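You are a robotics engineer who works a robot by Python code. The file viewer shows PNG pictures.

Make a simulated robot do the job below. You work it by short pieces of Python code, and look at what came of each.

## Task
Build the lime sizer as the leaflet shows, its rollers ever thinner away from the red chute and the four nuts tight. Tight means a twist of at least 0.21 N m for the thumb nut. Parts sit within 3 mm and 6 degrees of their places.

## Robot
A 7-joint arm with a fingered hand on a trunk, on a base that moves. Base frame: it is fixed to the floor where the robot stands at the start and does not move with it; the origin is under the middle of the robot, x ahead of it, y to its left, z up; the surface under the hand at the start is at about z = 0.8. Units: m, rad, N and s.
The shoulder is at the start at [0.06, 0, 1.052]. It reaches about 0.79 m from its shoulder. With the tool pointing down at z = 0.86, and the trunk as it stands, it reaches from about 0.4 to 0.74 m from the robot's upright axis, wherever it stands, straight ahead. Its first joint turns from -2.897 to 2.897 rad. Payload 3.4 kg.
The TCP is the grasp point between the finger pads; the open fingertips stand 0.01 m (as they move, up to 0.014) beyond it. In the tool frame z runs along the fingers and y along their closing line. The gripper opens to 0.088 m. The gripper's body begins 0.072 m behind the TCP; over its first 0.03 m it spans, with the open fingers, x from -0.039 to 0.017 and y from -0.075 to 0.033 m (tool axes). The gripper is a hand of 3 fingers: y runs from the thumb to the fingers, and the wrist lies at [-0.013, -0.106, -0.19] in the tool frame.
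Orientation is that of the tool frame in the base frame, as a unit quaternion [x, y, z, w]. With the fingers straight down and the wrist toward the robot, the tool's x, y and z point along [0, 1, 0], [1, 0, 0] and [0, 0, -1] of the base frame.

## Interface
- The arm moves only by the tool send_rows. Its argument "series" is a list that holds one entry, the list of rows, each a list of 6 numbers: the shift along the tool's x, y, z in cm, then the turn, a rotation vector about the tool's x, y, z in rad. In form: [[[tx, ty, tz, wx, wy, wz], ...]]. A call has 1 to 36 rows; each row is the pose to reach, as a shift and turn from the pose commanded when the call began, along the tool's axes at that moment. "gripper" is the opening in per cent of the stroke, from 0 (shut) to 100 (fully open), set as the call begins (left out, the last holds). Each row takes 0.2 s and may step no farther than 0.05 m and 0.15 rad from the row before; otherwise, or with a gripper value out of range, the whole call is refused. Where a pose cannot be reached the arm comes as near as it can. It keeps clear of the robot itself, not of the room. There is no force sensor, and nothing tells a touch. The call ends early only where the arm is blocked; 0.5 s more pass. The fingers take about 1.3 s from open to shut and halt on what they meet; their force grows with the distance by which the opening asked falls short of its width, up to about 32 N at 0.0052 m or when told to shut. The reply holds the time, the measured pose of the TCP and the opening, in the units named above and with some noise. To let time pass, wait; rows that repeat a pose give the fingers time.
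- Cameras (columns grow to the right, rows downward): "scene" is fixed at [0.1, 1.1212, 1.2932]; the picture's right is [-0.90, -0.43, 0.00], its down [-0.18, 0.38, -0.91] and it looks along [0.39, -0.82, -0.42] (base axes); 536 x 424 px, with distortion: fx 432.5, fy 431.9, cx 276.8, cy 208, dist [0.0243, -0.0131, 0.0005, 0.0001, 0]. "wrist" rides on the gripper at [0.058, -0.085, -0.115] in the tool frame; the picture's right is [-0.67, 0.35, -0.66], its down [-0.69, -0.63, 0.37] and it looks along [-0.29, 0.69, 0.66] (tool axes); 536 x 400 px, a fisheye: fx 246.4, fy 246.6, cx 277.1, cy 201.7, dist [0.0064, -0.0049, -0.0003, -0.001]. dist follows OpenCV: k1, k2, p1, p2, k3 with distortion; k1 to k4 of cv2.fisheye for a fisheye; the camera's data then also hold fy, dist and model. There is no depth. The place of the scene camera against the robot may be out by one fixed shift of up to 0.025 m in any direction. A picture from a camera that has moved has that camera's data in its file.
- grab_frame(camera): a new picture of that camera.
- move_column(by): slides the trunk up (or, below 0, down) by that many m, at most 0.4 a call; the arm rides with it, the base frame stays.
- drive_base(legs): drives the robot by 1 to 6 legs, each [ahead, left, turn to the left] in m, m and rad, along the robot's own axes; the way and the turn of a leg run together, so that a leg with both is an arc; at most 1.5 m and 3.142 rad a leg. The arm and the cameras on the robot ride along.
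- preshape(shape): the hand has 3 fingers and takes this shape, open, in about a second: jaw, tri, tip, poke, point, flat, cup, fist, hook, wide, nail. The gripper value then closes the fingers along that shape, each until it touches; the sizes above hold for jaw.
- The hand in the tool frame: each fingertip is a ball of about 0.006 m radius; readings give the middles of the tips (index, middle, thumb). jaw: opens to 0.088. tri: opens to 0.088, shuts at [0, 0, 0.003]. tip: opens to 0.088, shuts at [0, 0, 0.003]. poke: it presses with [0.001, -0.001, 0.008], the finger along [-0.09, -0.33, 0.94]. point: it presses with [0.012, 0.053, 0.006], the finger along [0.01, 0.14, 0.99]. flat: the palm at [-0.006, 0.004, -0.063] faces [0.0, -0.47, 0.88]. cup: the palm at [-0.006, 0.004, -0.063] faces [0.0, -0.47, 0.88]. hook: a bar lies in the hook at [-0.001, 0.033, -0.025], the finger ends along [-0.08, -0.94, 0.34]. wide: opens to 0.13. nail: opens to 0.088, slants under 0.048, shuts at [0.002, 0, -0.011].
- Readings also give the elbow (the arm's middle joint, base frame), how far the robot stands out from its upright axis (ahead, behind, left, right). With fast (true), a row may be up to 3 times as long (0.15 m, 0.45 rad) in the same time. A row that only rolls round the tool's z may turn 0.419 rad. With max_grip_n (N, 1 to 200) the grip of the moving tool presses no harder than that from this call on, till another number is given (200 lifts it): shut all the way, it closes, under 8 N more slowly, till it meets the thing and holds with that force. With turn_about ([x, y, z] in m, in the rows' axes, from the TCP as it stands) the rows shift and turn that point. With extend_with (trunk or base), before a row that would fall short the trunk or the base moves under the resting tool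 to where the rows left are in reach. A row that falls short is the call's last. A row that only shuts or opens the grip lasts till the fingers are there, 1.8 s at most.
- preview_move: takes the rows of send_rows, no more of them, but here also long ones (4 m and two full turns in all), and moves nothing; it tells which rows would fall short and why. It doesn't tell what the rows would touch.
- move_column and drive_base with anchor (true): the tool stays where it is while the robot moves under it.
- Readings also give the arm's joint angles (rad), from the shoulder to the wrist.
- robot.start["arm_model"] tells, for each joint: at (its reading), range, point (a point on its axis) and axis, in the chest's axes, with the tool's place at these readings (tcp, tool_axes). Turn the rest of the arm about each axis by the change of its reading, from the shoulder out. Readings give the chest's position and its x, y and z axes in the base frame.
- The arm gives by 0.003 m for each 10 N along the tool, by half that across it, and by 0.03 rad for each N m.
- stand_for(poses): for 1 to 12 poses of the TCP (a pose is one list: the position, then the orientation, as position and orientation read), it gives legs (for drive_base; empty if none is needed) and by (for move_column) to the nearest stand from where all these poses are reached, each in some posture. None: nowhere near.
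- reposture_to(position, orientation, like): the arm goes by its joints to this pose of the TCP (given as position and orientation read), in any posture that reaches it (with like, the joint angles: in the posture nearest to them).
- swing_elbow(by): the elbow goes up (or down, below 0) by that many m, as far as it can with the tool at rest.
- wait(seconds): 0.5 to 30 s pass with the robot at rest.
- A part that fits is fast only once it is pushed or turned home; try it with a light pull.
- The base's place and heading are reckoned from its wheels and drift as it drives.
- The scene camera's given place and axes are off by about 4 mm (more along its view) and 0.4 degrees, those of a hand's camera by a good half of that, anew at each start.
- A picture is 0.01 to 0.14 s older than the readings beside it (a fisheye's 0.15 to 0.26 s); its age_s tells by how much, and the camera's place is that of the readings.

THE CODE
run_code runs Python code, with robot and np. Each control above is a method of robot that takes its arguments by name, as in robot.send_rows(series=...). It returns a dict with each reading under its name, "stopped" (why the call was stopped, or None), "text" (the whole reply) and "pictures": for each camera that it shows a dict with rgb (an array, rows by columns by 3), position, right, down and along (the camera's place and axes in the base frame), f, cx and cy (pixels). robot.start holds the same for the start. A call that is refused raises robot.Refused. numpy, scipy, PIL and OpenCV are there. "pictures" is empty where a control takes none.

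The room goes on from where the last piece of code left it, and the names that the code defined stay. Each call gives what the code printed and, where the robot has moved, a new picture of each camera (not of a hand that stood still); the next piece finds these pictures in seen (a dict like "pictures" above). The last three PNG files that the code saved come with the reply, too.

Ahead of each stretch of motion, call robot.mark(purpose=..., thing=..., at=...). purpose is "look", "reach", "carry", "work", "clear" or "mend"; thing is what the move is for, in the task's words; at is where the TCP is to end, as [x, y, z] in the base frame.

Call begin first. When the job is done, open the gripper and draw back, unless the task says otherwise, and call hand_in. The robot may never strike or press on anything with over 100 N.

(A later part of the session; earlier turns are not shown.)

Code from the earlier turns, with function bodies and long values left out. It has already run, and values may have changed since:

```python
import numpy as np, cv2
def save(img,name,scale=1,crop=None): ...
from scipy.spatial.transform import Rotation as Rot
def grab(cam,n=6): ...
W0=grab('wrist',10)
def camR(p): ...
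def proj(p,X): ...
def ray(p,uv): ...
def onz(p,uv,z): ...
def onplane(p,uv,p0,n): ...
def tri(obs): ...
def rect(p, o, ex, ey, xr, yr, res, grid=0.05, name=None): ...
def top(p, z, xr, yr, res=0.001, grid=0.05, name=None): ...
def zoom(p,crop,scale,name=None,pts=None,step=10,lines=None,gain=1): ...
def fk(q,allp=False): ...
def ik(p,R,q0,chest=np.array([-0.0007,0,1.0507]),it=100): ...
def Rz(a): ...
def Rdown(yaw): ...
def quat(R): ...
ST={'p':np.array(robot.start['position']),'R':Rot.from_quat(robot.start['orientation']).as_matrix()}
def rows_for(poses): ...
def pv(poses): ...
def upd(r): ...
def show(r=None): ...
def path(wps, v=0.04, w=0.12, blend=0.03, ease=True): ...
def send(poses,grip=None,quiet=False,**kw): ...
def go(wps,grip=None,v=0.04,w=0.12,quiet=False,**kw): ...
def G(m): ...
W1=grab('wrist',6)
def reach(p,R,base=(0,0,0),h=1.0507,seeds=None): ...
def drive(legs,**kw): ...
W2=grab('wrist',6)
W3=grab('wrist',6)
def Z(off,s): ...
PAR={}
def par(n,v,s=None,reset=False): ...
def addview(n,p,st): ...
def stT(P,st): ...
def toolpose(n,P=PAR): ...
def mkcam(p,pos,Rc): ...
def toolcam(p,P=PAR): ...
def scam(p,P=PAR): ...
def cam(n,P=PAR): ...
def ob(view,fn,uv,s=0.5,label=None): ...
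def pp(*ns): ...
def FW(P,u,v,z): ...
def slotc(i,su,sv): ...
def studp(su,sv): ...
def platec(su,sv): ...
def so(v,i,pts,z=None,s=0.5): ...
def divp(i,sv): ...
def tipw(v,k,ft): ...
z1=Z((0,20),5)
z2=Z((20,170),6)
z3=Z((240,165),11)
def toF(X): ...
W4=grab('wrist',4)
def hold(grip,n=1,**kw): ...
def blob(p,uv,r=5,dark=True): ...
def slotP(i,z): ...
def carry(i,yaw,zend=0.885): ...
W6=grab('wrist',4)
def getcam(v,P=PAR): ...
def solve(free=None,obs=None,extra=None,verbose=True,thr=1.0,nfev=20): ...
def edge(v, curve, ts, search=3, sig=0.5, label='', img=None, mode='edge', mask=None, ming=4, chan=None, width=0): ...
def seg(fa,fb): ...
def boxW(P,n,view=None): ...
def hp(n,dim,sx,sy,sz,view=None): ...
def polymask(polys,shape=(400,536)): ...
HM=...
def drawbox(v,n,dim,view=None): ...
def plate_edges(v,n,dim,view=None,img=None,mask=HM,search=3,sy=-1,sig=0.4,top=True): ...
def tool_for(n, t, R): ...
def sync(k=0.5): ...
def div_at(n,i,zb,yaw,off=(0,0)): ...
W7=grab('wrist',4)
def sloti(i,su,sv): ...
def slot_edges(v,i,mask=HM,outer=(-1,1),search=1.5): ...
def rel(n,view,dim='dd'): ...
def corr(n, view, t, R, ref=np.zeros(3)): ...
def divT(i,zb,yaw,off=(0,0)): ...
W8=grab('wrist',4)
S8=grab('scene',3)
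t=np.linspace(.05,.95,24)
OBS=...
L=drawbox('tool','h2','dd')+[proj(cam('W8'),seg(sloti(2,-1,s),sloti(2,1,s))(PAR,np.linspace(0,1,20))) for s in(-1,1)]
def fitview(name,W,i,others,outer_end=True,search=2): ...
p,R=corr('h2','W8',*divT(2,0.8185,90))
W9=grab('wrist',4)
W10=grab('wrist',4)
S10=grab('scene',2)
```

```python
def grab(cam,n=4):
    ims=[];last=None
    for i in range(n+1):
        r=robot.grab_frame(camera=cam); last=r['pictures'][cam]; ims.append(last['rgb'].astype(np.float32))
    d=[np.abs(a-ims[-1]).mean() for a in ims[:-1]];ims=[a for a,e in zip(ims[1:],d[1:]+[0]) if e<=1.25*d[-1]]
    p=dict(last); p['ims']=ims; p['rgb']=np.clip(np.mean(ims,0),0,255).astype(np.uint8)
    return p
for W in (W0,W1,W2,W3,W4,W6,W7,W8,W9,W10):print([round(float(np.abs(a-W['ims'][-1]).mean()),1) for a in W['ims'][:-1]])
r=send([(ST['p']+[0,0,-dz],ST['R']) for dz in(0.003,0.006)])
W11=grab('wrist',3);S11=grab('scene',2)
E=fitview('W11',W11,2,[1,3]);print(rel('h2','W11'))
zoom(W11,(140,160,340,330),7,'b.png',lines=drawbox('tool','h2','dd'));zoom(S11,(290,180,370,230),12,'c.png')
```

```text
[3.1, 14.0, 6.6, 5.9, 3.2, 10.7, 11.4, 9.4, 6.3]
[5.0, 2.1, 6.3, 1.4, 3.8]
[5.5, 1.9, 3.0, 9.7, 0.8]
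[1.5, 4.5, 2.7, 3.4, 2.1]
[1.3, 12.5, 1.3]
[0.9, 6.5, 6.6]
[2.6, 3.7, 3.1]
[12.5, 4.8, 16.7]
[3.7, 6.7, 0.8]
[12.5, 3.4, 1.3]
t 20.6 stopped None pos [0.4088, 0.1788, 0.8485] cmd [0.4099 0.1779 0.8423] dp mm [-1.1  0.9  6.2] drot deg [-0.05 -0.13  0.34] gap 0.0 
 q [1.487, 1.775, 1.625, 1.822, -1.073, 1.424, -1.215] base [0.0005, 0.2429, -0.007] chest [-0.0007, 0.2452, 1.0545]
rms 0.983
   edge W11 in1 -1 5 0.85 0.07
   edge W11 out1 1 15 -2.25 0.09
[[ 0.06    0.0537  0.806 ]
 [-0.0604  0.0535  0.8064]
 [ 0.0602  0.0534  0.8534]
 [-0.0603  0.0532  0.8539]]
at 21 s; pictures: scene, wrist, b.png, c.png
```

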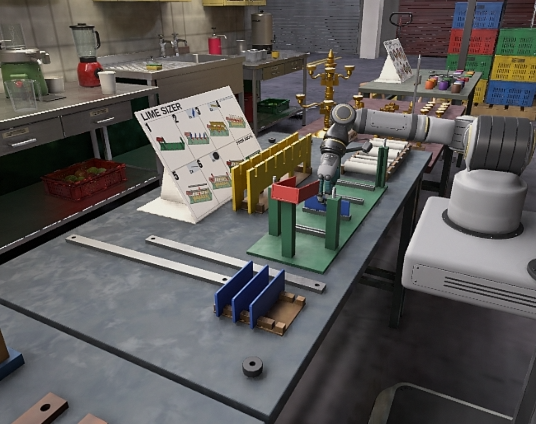

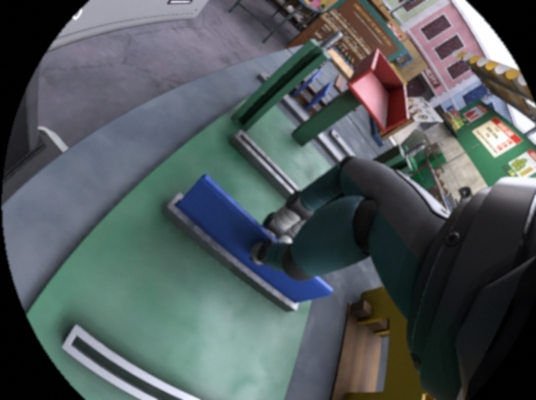

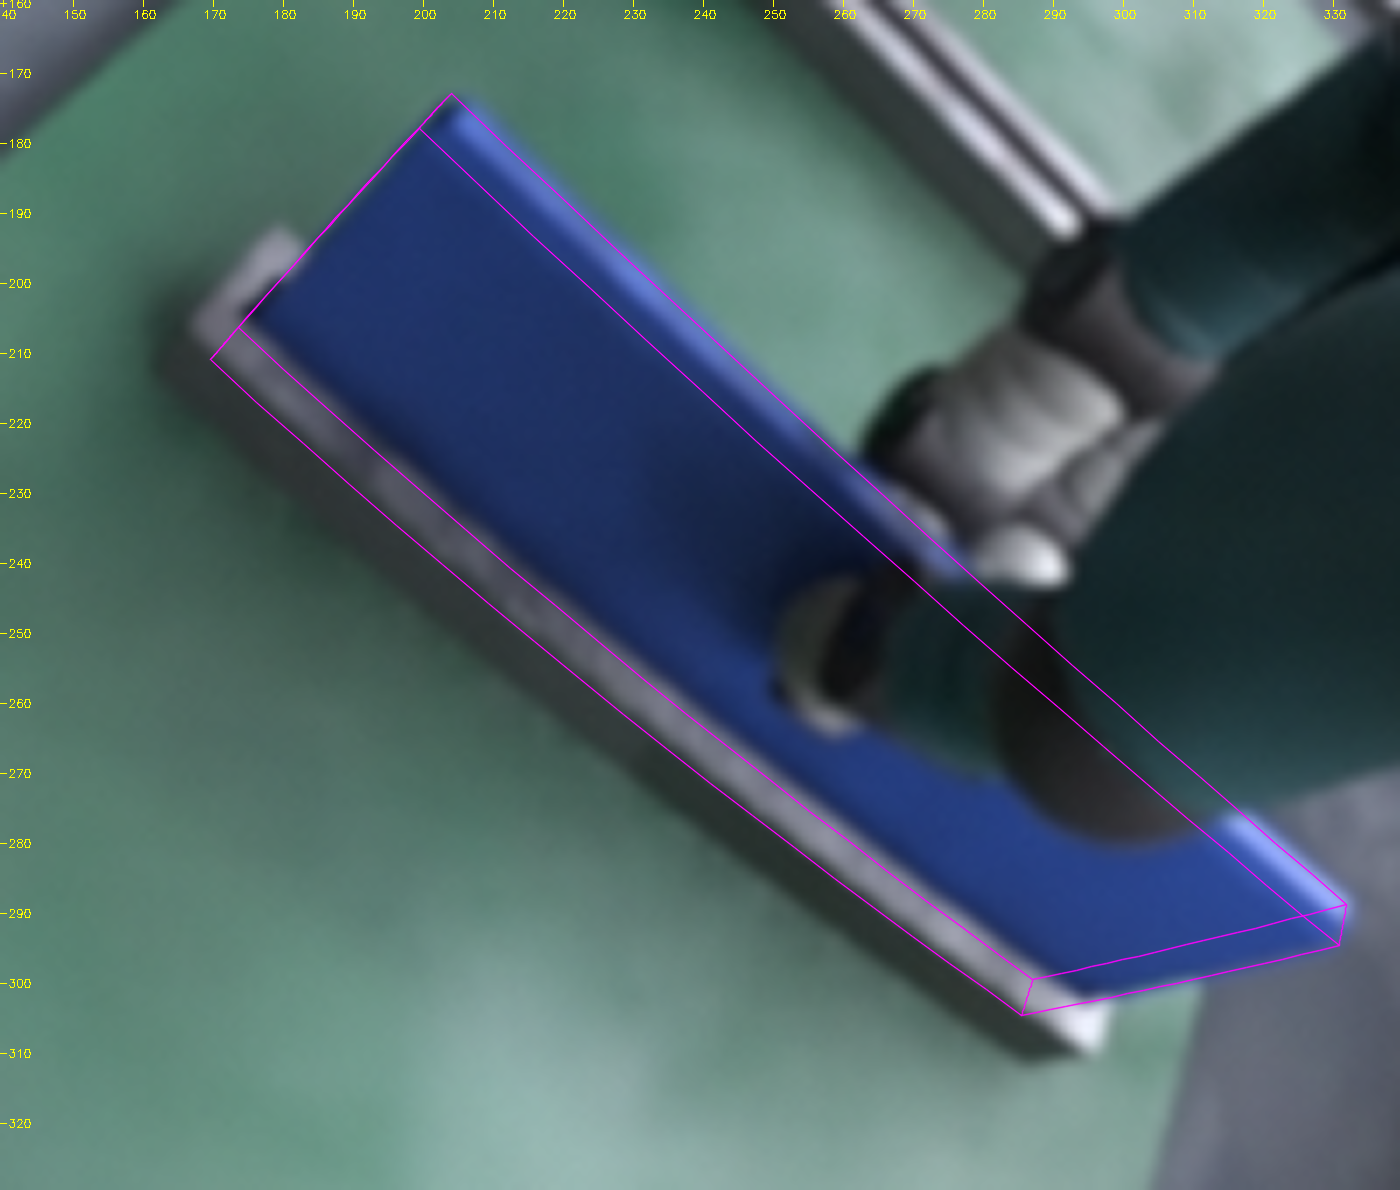

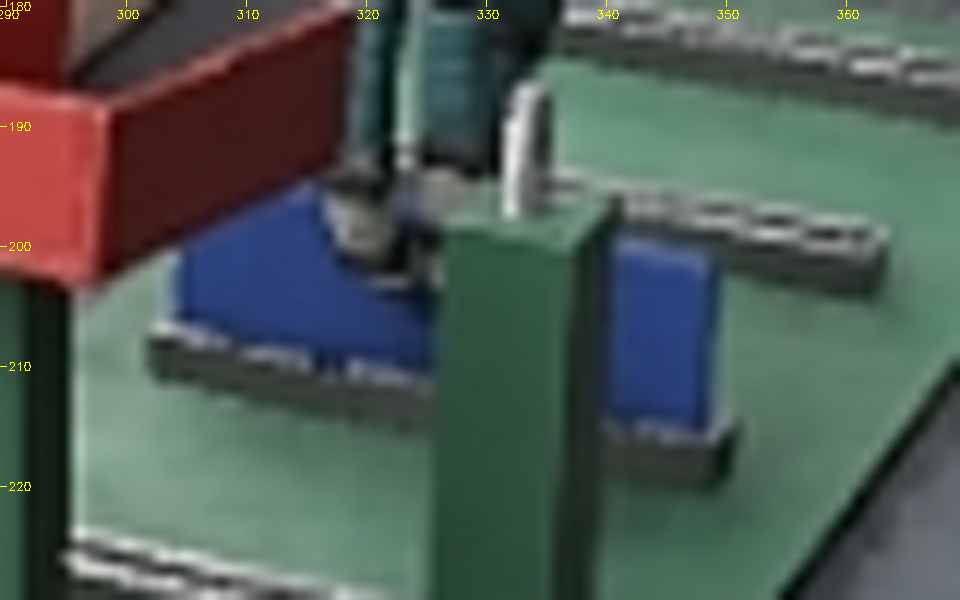

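```python
def grab(cam,n=4):
    ims=[];last=None
    for i in range(n):
        r=robot.grab_frame(camera=cam); last=r['pictures'][cam]; ims.append(last['rgb'].astype(np.float32))
    p=dict(last); p['rgb']=np.clip(np.mean(ims,0),0,255).astype(np.uint8)
    return p
t,R=toolpose('W6');z=Z((215,190),8)
for nm,uv,x in[('mcp front',(397,228),.005),('mcp top',(426,180),.0),('back',(500,122),0),('pip index',(428,412),.005),('pip middle',(406,378),-.012),('dip',(470,510),.005),('thumb mcp',(721,380),0.005),('cam low',(885,272),.058),('cam back',(1015,178),.058),('cam front',(826,195),.058),('flange',(697,15),-.013)]:
    X=onplane(cam('S'),z(*uv),t+R[:,0]*x,R[:,0]);print(nm,R.T@(X-t))
t,R=toolpose('W7');z=Z((280,150),12)
for nm,uv in[('mid out',(468,215)),('index out',(632,228))]:
    X=onplane(cam('S'),z(*uv),t+R[:,1]*.025,R[:,1]);print(nm,R.T@(X-t))
zoom(W7,(310,50,420,160),10,'a.png')
```

```text
mcp front [ 0.005   0.0348 -0.0637]
mcp top [-0.      0.0308 -0.073 ]
back [ 0.      0.0142 -0.0891]
pip index [ 0.005   0.0284 -0.0232]
pip middle [-0.012   0.0428 -0.0191]
dip [ 0.005   0.019  -0.0026]
thumb mcp [ 0.005  -0.036  -0.0468]
cam low [ 0.058  -0.0878 -0.1066]
cam back [ 0.058  -0.1093 -0.1286]
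cam front [ 0.058  -0.0768 -0.1185]
flange [-0.013  -0.0214 -0.1136]
mid out [-0.0196  0.025  -0.0653]
index out [ 0.0153  0.025  -0.0678]
at 21 s; pictures: a.png
```

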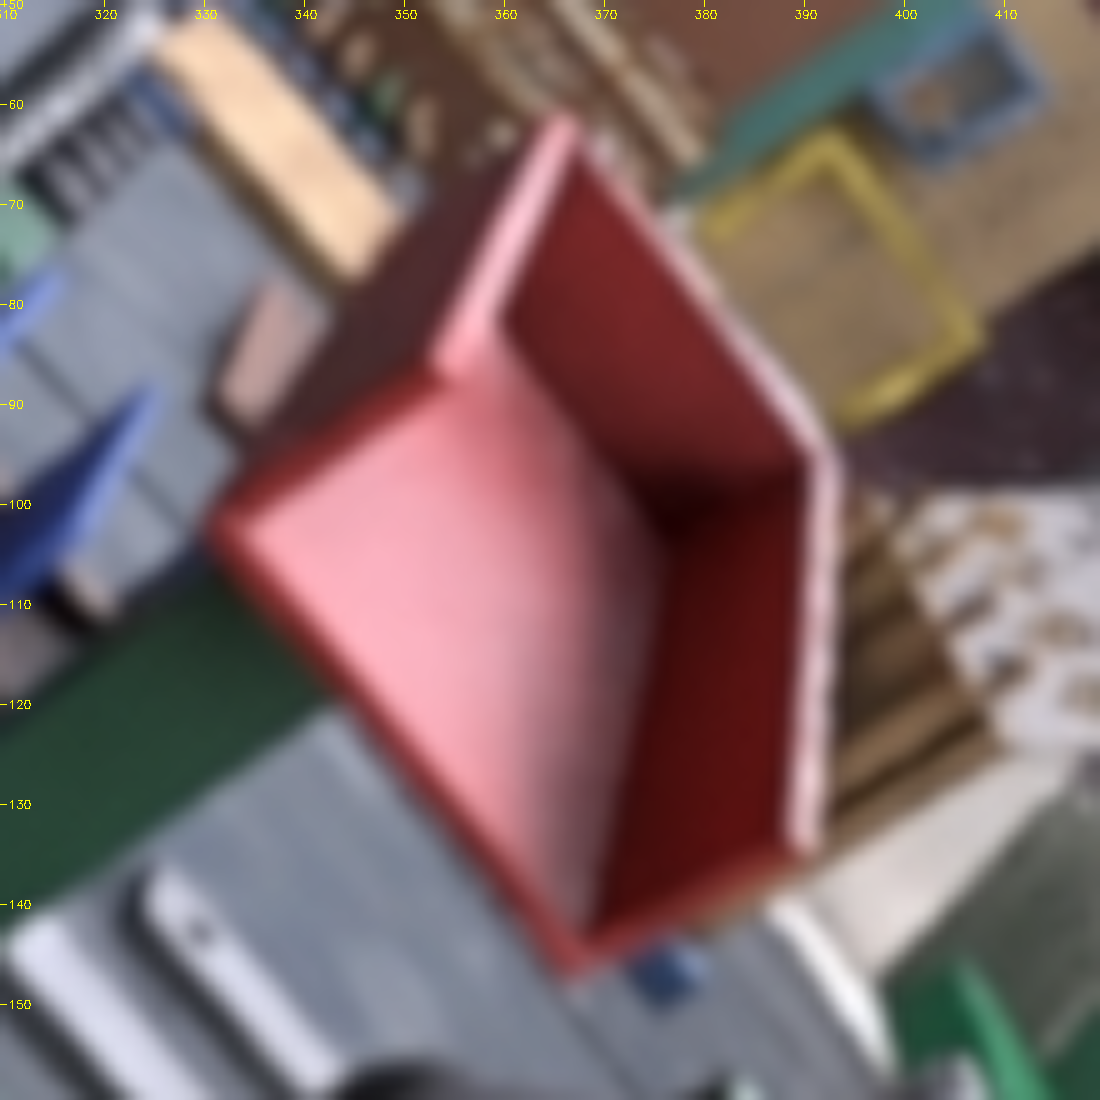

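```python
def Rt(yaw,tilt=0,side=0): return Rdown(np.degrees(PAR['F'][2])+yaw)@Rot.from_rotvec([-np.radians(tilt),0,0]).as_matrix()@Rot.from_rotvec([0,np.radians(side),0]).as_matrix()
print(Rt(0,15)@[-.013,-.106,-.19])
d=PAR['d1'];g=np.array([d[0]+0.0005,d[1],0.8435])
robot.mark(purpose='clear',thing='blue divider 1',at=(ST['p']+[0,0,0.06]).tolist())
p0=ST['p']+[0,0,0.006]
r=send([(p0,ST['R']),(p0+[0,0,0.001],ST['R'])]+[(p0+[0,0,dz],ST['R']) for dz in(0.008,0.025,0.06)],grip=G(0.016))
robot.mark(purpose='reach',thing='blue divider 2',at=g.tolist())
sync(0.5)
wp=[([p0[0],p0[1]+0.01,0.97],Rt(88,4),.045),([0.40,0.28,1.04],Rt(70,6),.045),([0.385,0.47,1.04],Rt(30,10),.045),([g[0],g[1]-0.01,0.98],Rt(3,15),.045),(g+[0,0,0.045],Rt(0,15),.04)]
ps=path(wp,w=0.14);print(pv(ps))
r=send(ps);print(r['elbow'])
W12=grab('wrist',3);S12=grab('scene',2)
zoom(S12,(205,190,365,345),7,'b.png')
```

```text
[-0.1519 -0.0085  0.1561]
t 22.1 stopped None pos [0.4085, 0.1775, 0.9081] cmd [0.4099 0.1779 0.9083] dp mm [-1.4 -0.4 -0.2] drot deg [-0.05 -0.01  0.23] gap 0.0148 
 q [1.47, 1.669, 1.737, 1.822, -0.956, 1.48, -1.145] base [0.0005, 0.2428, -0.007] chest [0.0004, 0.2444, 1.0544]
every row is in reach
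fingertips at the last pose, as now bent (base frame): [[0.391, 0.58, 0.888], [0.39, 0.566, 0.889], [0.362, 0.576, 0.882]]
t 25.9 stopped None pos [0.3757, 0.5762, 0.8876] cmd [0.3765 0.5752 0.8885] dp mm [-0.8  1.  -0.9] drot deg [-0.11 -0.11  0.04] gap 0.0149 
 q [1.264, -0.67, 2.262, 2.028, -0.89, 0.447, 2.014] base [0.0005, 0.2428, -0.007] chest [-0.0009, 0.2453, 1.0531]
[0.0296, 0.4226, 1.2441]
at 26 s; pictures: scene, wrist, b.png
```

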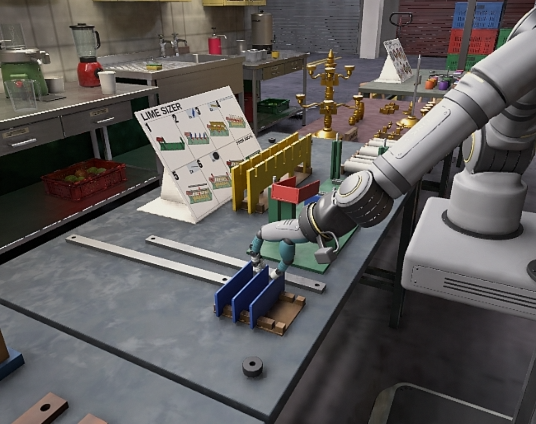

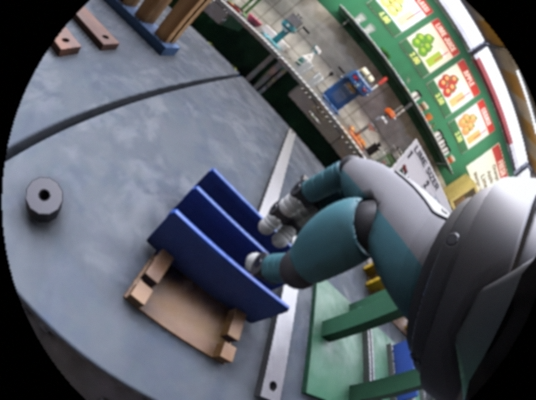

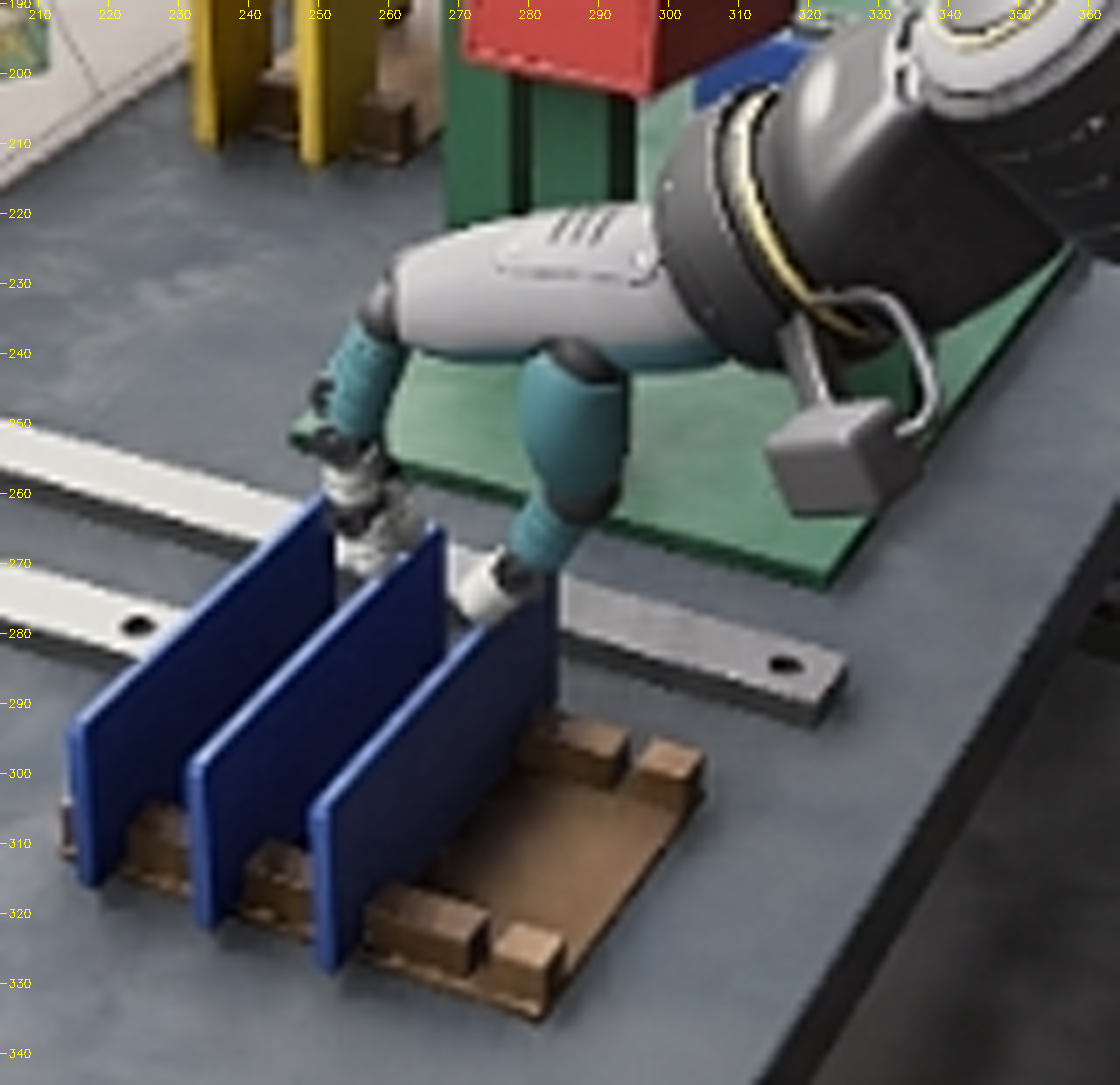

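```python
addview('W12',W12,1);ob('W12','n1',blob(W12,(44,195),6),.3);ob('W12','bA1',blob(W12,(273,384),6),.2)
r=go([(g+[0,0,0.012],None,.02),(g,None,.01)],ease=False)
r=hold(0,max_grip_n=25);print(r['fingertips'])
robot.mark(purpose='carry',thing='blue divider 2',at=slotP(1,0.85).tolist())
r=go([(ST['p']+[0,0,0.03],None,0.015),(ST['p']+[0,0,0.075],None,0.04)]);print(r['fingertips'])
W13=grab('wrist',3);S13=grab('scene',2)
zoom(W13,(160,150,340,320),7,'a.png');zoom(S13,(215,190,345,345),8,'b.png')
```

```text
t 27.8 stopped None pos [0.3745, 0.5749, 0.8443] cmd [0.3765 0.5752 0.8435] dp mm [-2.  -0.3  0.8] drot deg [-0.05 -0.03  0.21] gap 0.0149 
 q [1.26, -0.843, 2.264, 2.018, -0.866, 0.34, 2.121] base [0.0005, 0.2429, -0.007] chest [-0.0009, 0.2454, 1.0531]
t 29.0 stopped None pos [0.3743, 0.5748, 0.8441] cmd [0.3765 0.5752 0.8435] dp mm [-2.2 -0.4  0.6] drot deg [-0.11  0.05  0.04] gap 0.0 
 q [1.262, -0.843, 2.265, 2.018, -0.866, 0.34, 2.121] base [0.0005, 0.2429, -0.007] chest [-0.001, 0.2455, 1.0531]
[[0.0047, 0.005, 0.0038], [-0.0099, 0.0045, 0.0032], [-0.0007, -0.0073, 0.0014]]
t 30.5 stopped None pos [0.3779, 0.5733, 0.9194] cmd [0.3765 0.5752 0.9185] dp mm [ 1.4 -1.9  0.9] drot deg [-0.28  0.06  0.1 ] gap 0.0 
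 q [1.241, -0.56, 2.225, 2.035, -0.881, 0.506, 1.915] base [0.0005, 0.2429, -0.007] chest [-0.0011, 0.2459, 1.0521]
[[0.0047, 0.005, 0.0038], [-0.0084, 0.0059, 0.0031], [0.0004, -0.0063, 0.0022]]
at 31 s; pictures: scene, wrist, a.png, b.png
```

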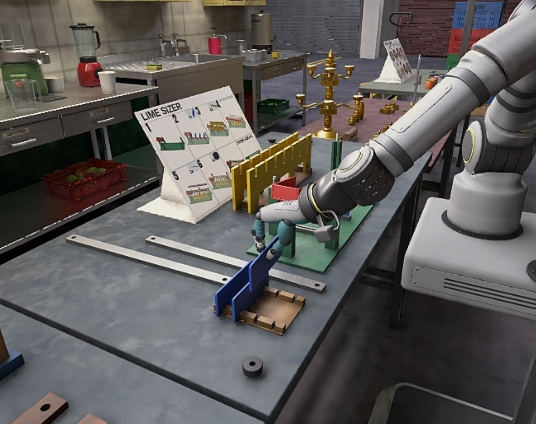

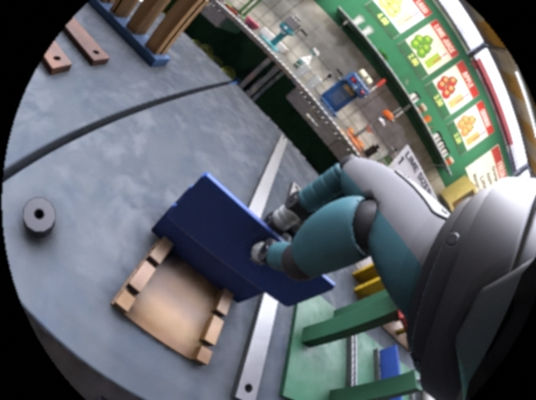

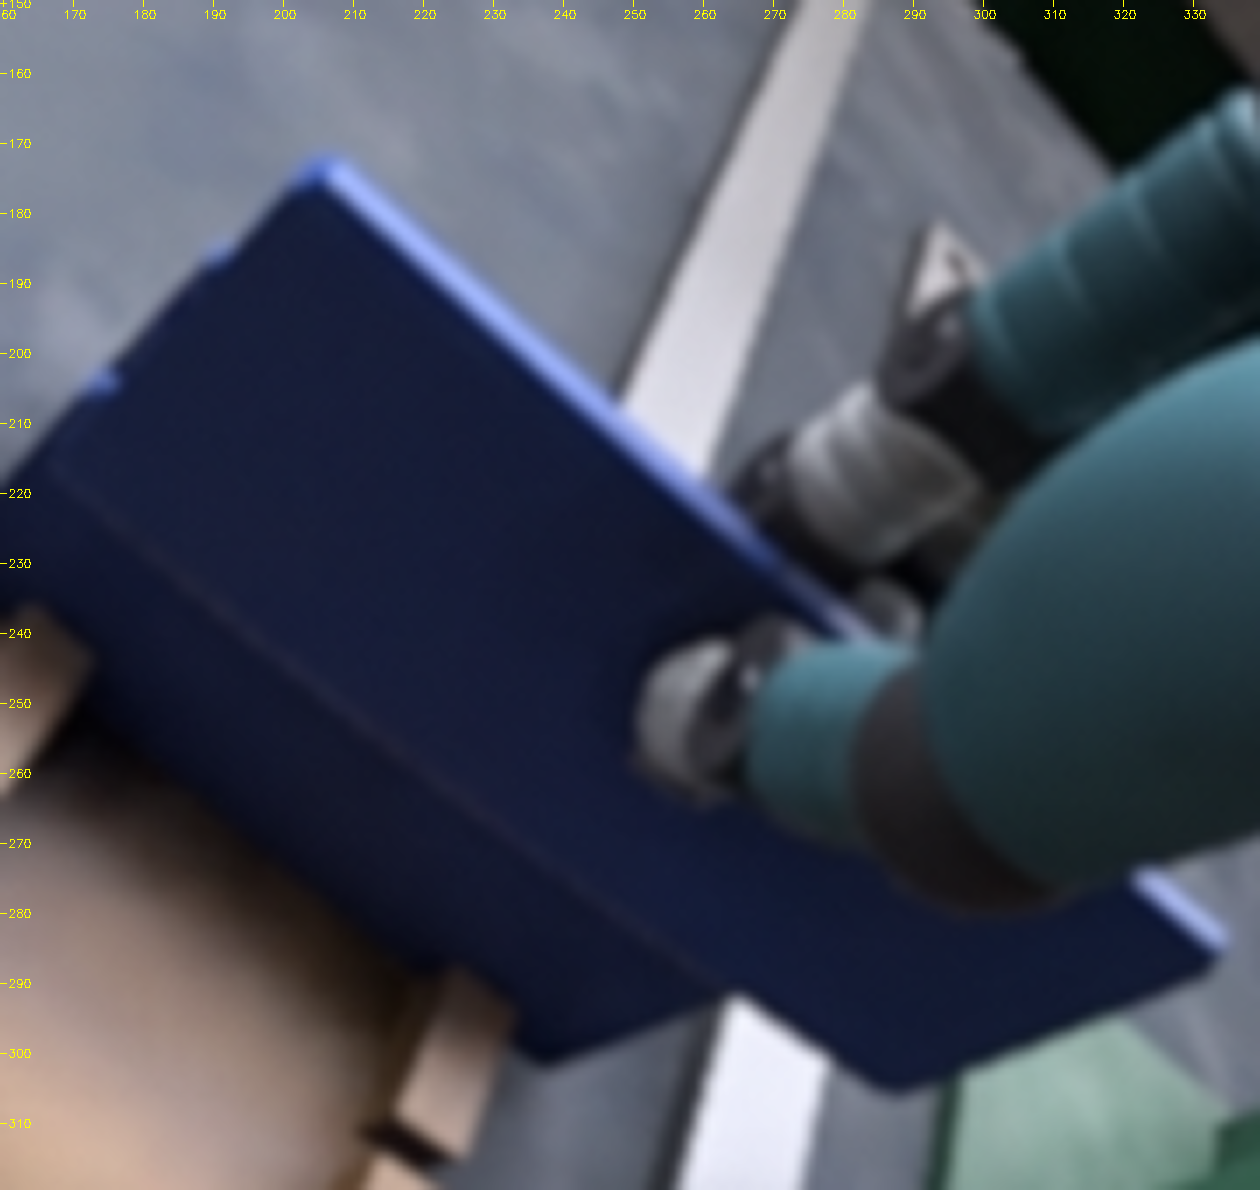

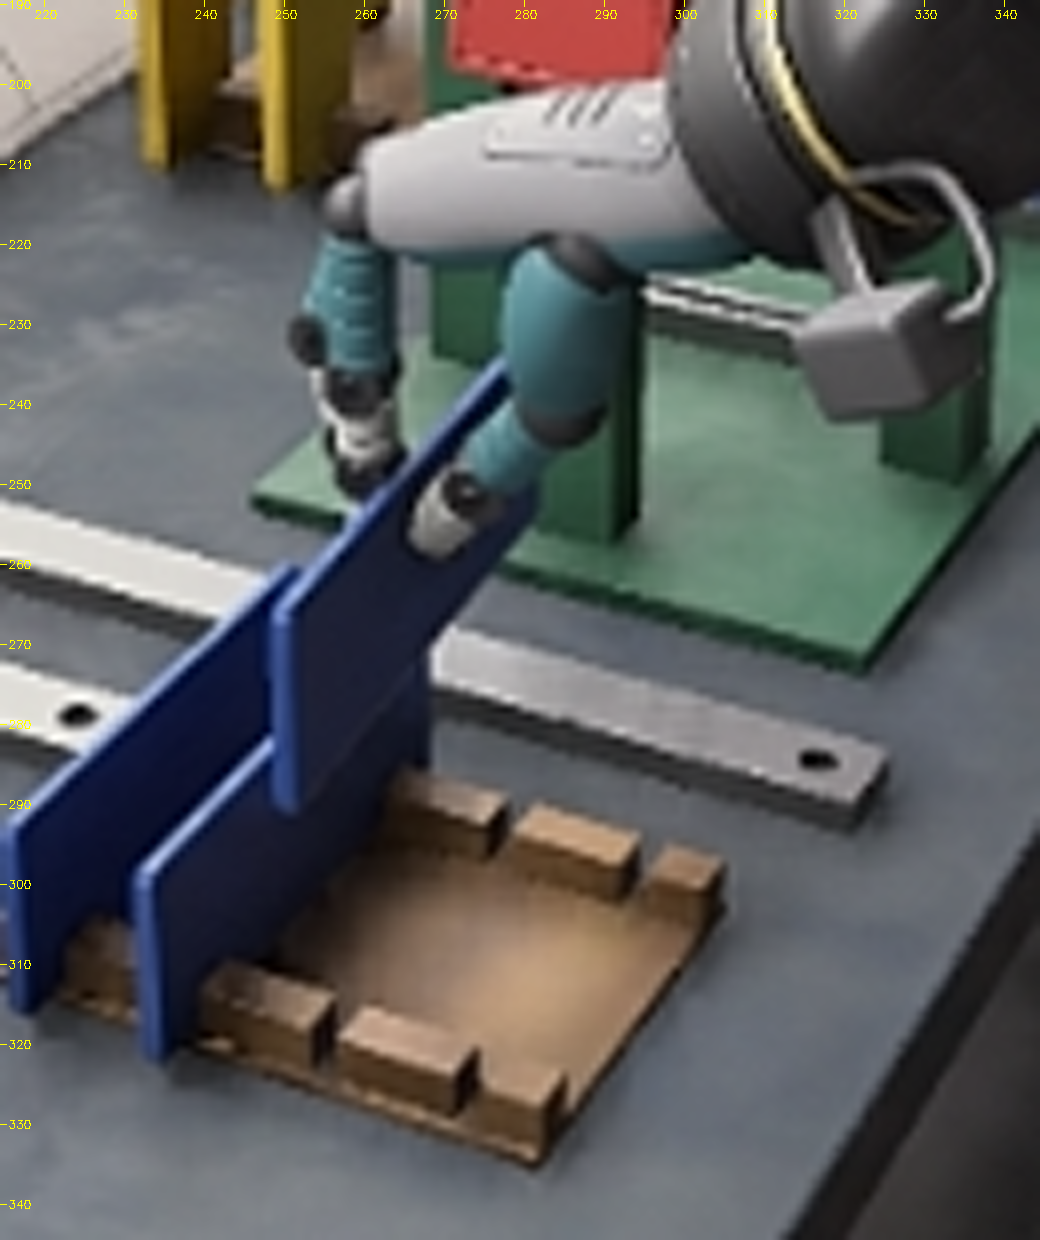

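```python
addview('W13',W13,1);ob('W13','n1',blob(W13,(39,214),6),.3);ob('W13','bA1',blob(W13,(248,388),6),.2)
par('h3',[0,0.002,-0.008,0.26,0,0],[.003,.003,.003,.2,.1,.2])
z=Z((160,150),7);O=[]
n0=len(OBS)
ob('tool',hp('h3','dd',-1,-1,1),z(896,1098),.7,'b-');ob('tool',hp('h3','dd',1,0,0),z(319,160),1,'t+');ob('tool',hp('h3','dd',-1,0,0),z(1228,945),1,'t-')
z=Z((215,190),8)
ob('S',hp('h3','dd',1,0,1,'W13'),z(287,813),.5,'h b+');ob('S',hp('h3','dd',1,0,0,'W13'),z(283,610),.5,'h t+')
solve(['h3','v_W13'],OBS[n0-2:],[])
E=plate_edges('tool','h3','dd',img=W13['rgb'],search=2)
OBS+=E;solve(['h3','v_W13'],OBS[n0-2:],[]);pp('h3');print(np.degrees(PAR['h3'][3:]))
zoom(W13,(150,150,340,320),7,'a.png',lines=drawbox('tool','h3','dd'));zoom(S13,(235,210,315,300),12,'b.png',lines=drawbox('S','h3','dd','W13'))
t,R=toolpose('W13');tb,Rb=boxW(PAR,'h3','W13')
for nm,uv,x in[('mcp front',(325,200),.005),('pip middle',(288,340),-.012),('back',(362,145),0.0)]:
    X=onplane(cam('S'),z(*uv),t+R[:,0]*x,R[:,0]);print(nm,Rb.T@(X-tb))
z=Z((310,50),10)
for nm,o in dict(lipfar=[('W1',z1(292,487)),('W2',z2(972,475)),('S',z3(612,122)),('W7',z(805,860))],floorfar=[('W1',z1(283,538)),('W2',z2(908,487)),('W7',z(590,945))],floornear=[('W1',z1(124,652)),('W7',z(235,525))]).items():
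    X,e=tri([(cam(v),uv) for v,uv in o]);print(nm,toF(X),e)
```

```text
rms 0.855
   W13 n1 [ 38.8 213.6] [-0.1  2.3]
   W13 bA1 [248.1 387.5] [-2.1  0. ]
rms 0.564
   W13 n1 [ 38.8 213.6] [-0.   2.3]
   W13 bA1 [248.1 387.5] [-1.9  0.1]
h3 [-0.0012  0.0041 -0.0092  0.2671 -0.0093 -0.0628] +- [0.0001 0.0004 0.0004 0.007  0.0049 0.0048]
[15.3047 -0.5317 -3.5998]
mcp front [ 0.0042  0.0157 -0.0594]
pip middle [-0.0132  0.035  -0.0141]
back [-0.0006  0.0094 -0.0707]
lipfar [0.0288 0.1825 0.9503] [array([-0.1, -0.3]), array([0.3, 0.8]), array([-0.3,  0.3]), array([ 0.5, -0.2])]
floorfar [0.0275 0.188  0.9247] [array([-0.8, -0.9]), array([0.7, 0.5]), array([-0.5,  1. ])]
floornear [-0.0288  0.185   0.9249] [array([ 0.3, -0.2]), array([-0.4, -0.5])]
at 31 s; pictures: a.png, b.png
```

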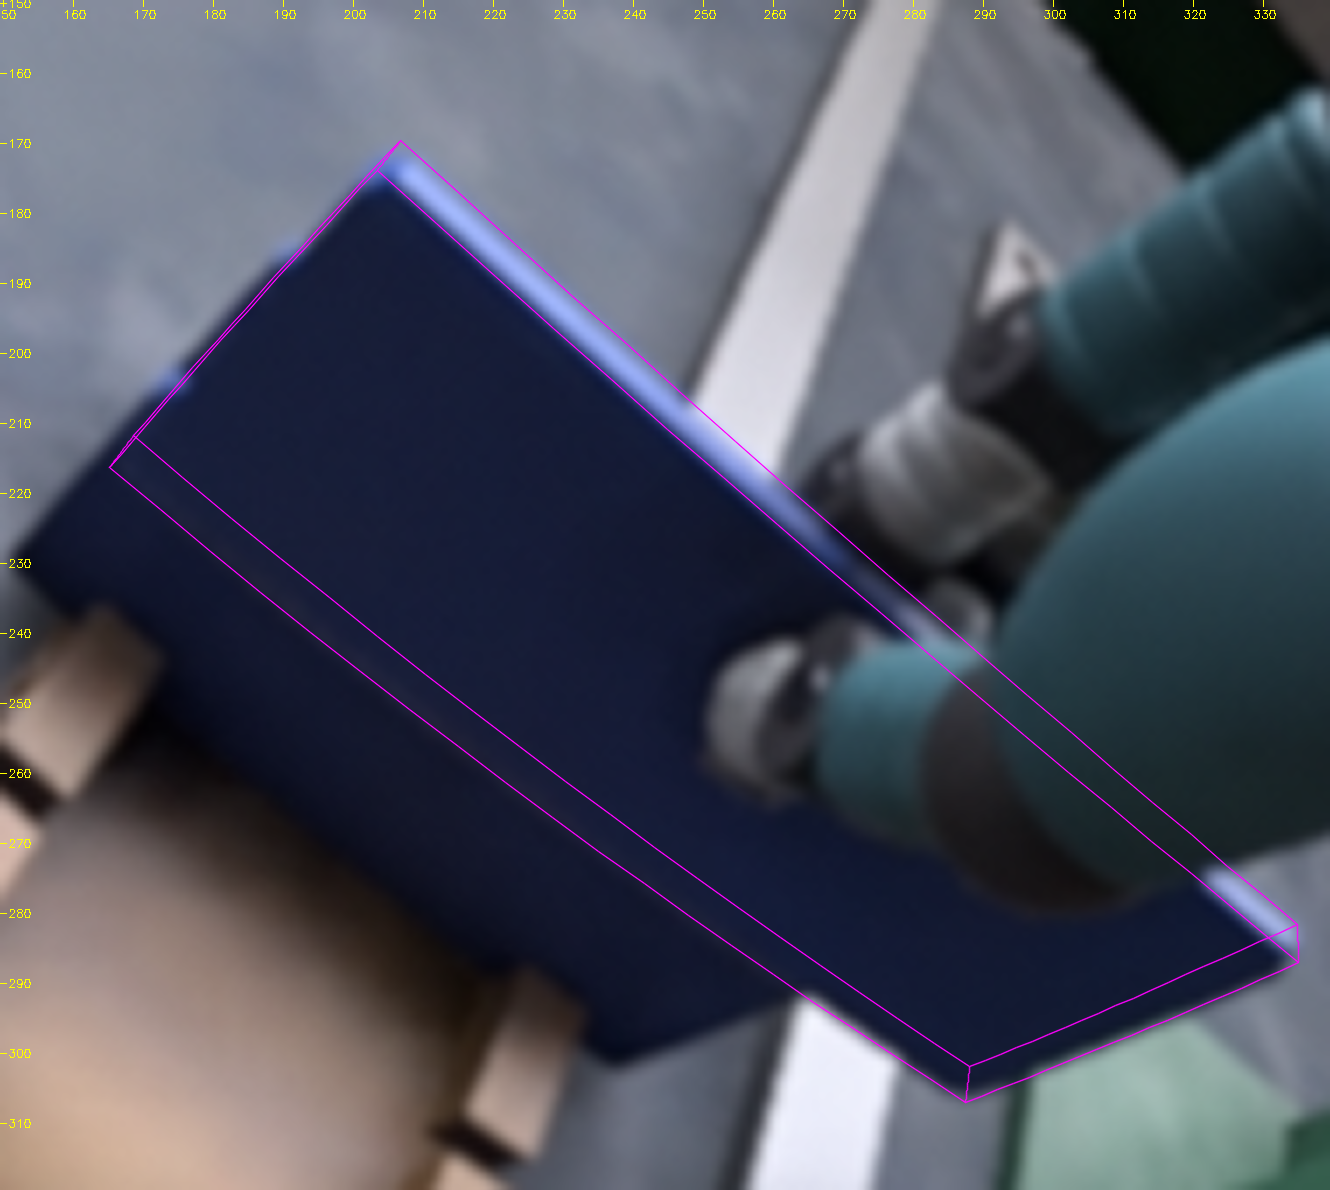

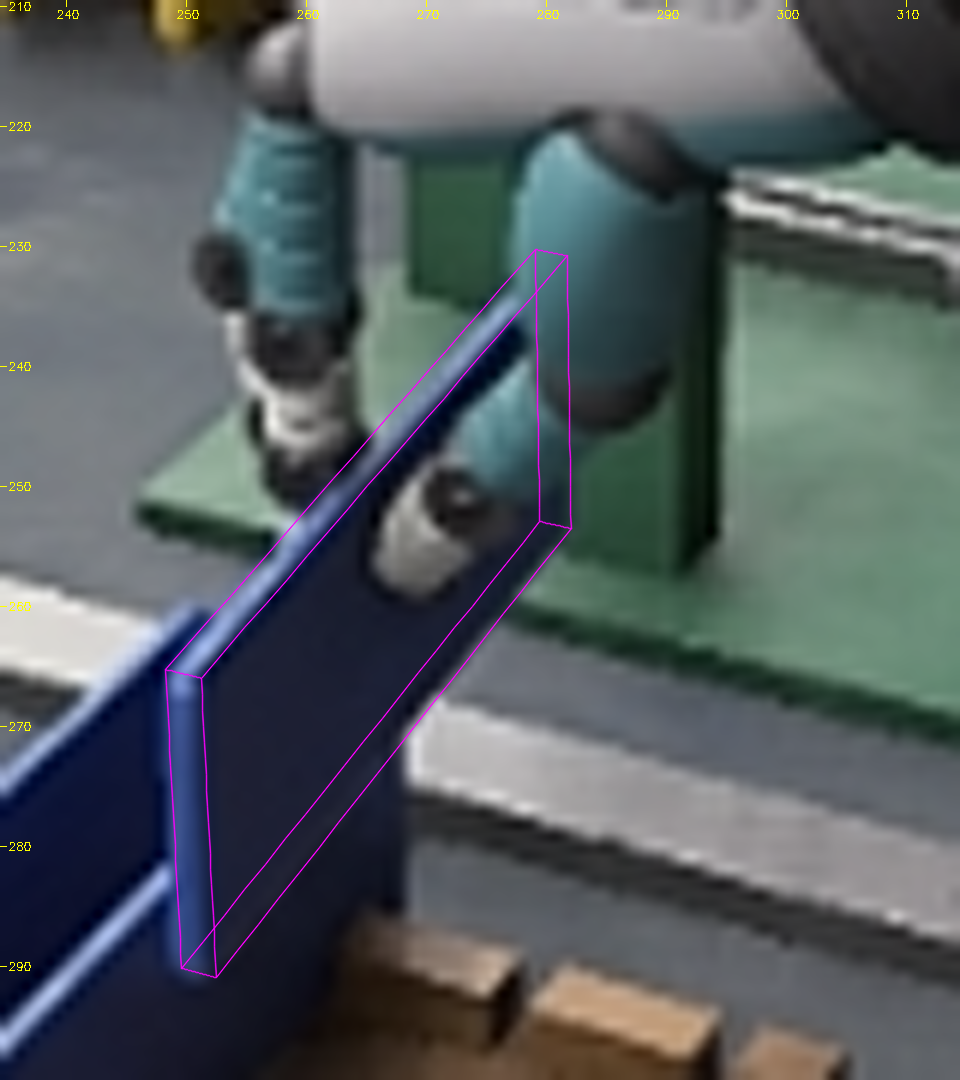

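```python
OBS[:]=[o for o in OBS if o[0] not in('W12',)]
p,R=div_at('h3',1,0.8245,90,(0,-0.001));p1,_=div_at('h3',1,0.838,90,(0,-0.028))
sync(0.3)
wp=[([0.378,0.56,1.0],Rt(10,15),.045),([0.39,0.47,1.05],Rt(35,15),.045),([p1[0],p1[1]+0.03,1.05],Rt(80,15),.045),([p1[0],p1[1]-0.005,1.0],R,.045),(p1,R,.035),(p,R,.012)]
ps=path(wp,w=0.14);ps.append(ps[-1]);print(pv(ps))
r=send(ps);print(r['elbow'])
W14=grab('wrist',3);S14=grab('scene',2)
zoom(W14,(130,130,360,340),6,'a.png');zoom(S14,(270,160,370,250),12,'b.png')
```

```text
every row is in reach
fingertips at the last pose, as now bent (base frame): [[0.406, 0.29, 0.859], [0.419, 0.29, 0.86], [0.41, 0.279, 0.858]]
t 35.3 stopped None pos [0.4111, 0.285, 0.8611] cmd [0.4115 0.2833 0.862 ] dp mm [-0.4  1.7 -0.9] drot deg [-0.01  0.14  0.12] gap 0.0 
 q [1.421, 1.759, 1.55, 1.979, -0.962, 1.127, -1.086] base [0.0005, 0.2429, -0.007] chest [-0.0005, 0.2459, 1.0532]
[0.1321, -0.0022, 1.0018]
at 35 s; pictures: scene, wrist, a.png, b.png
```

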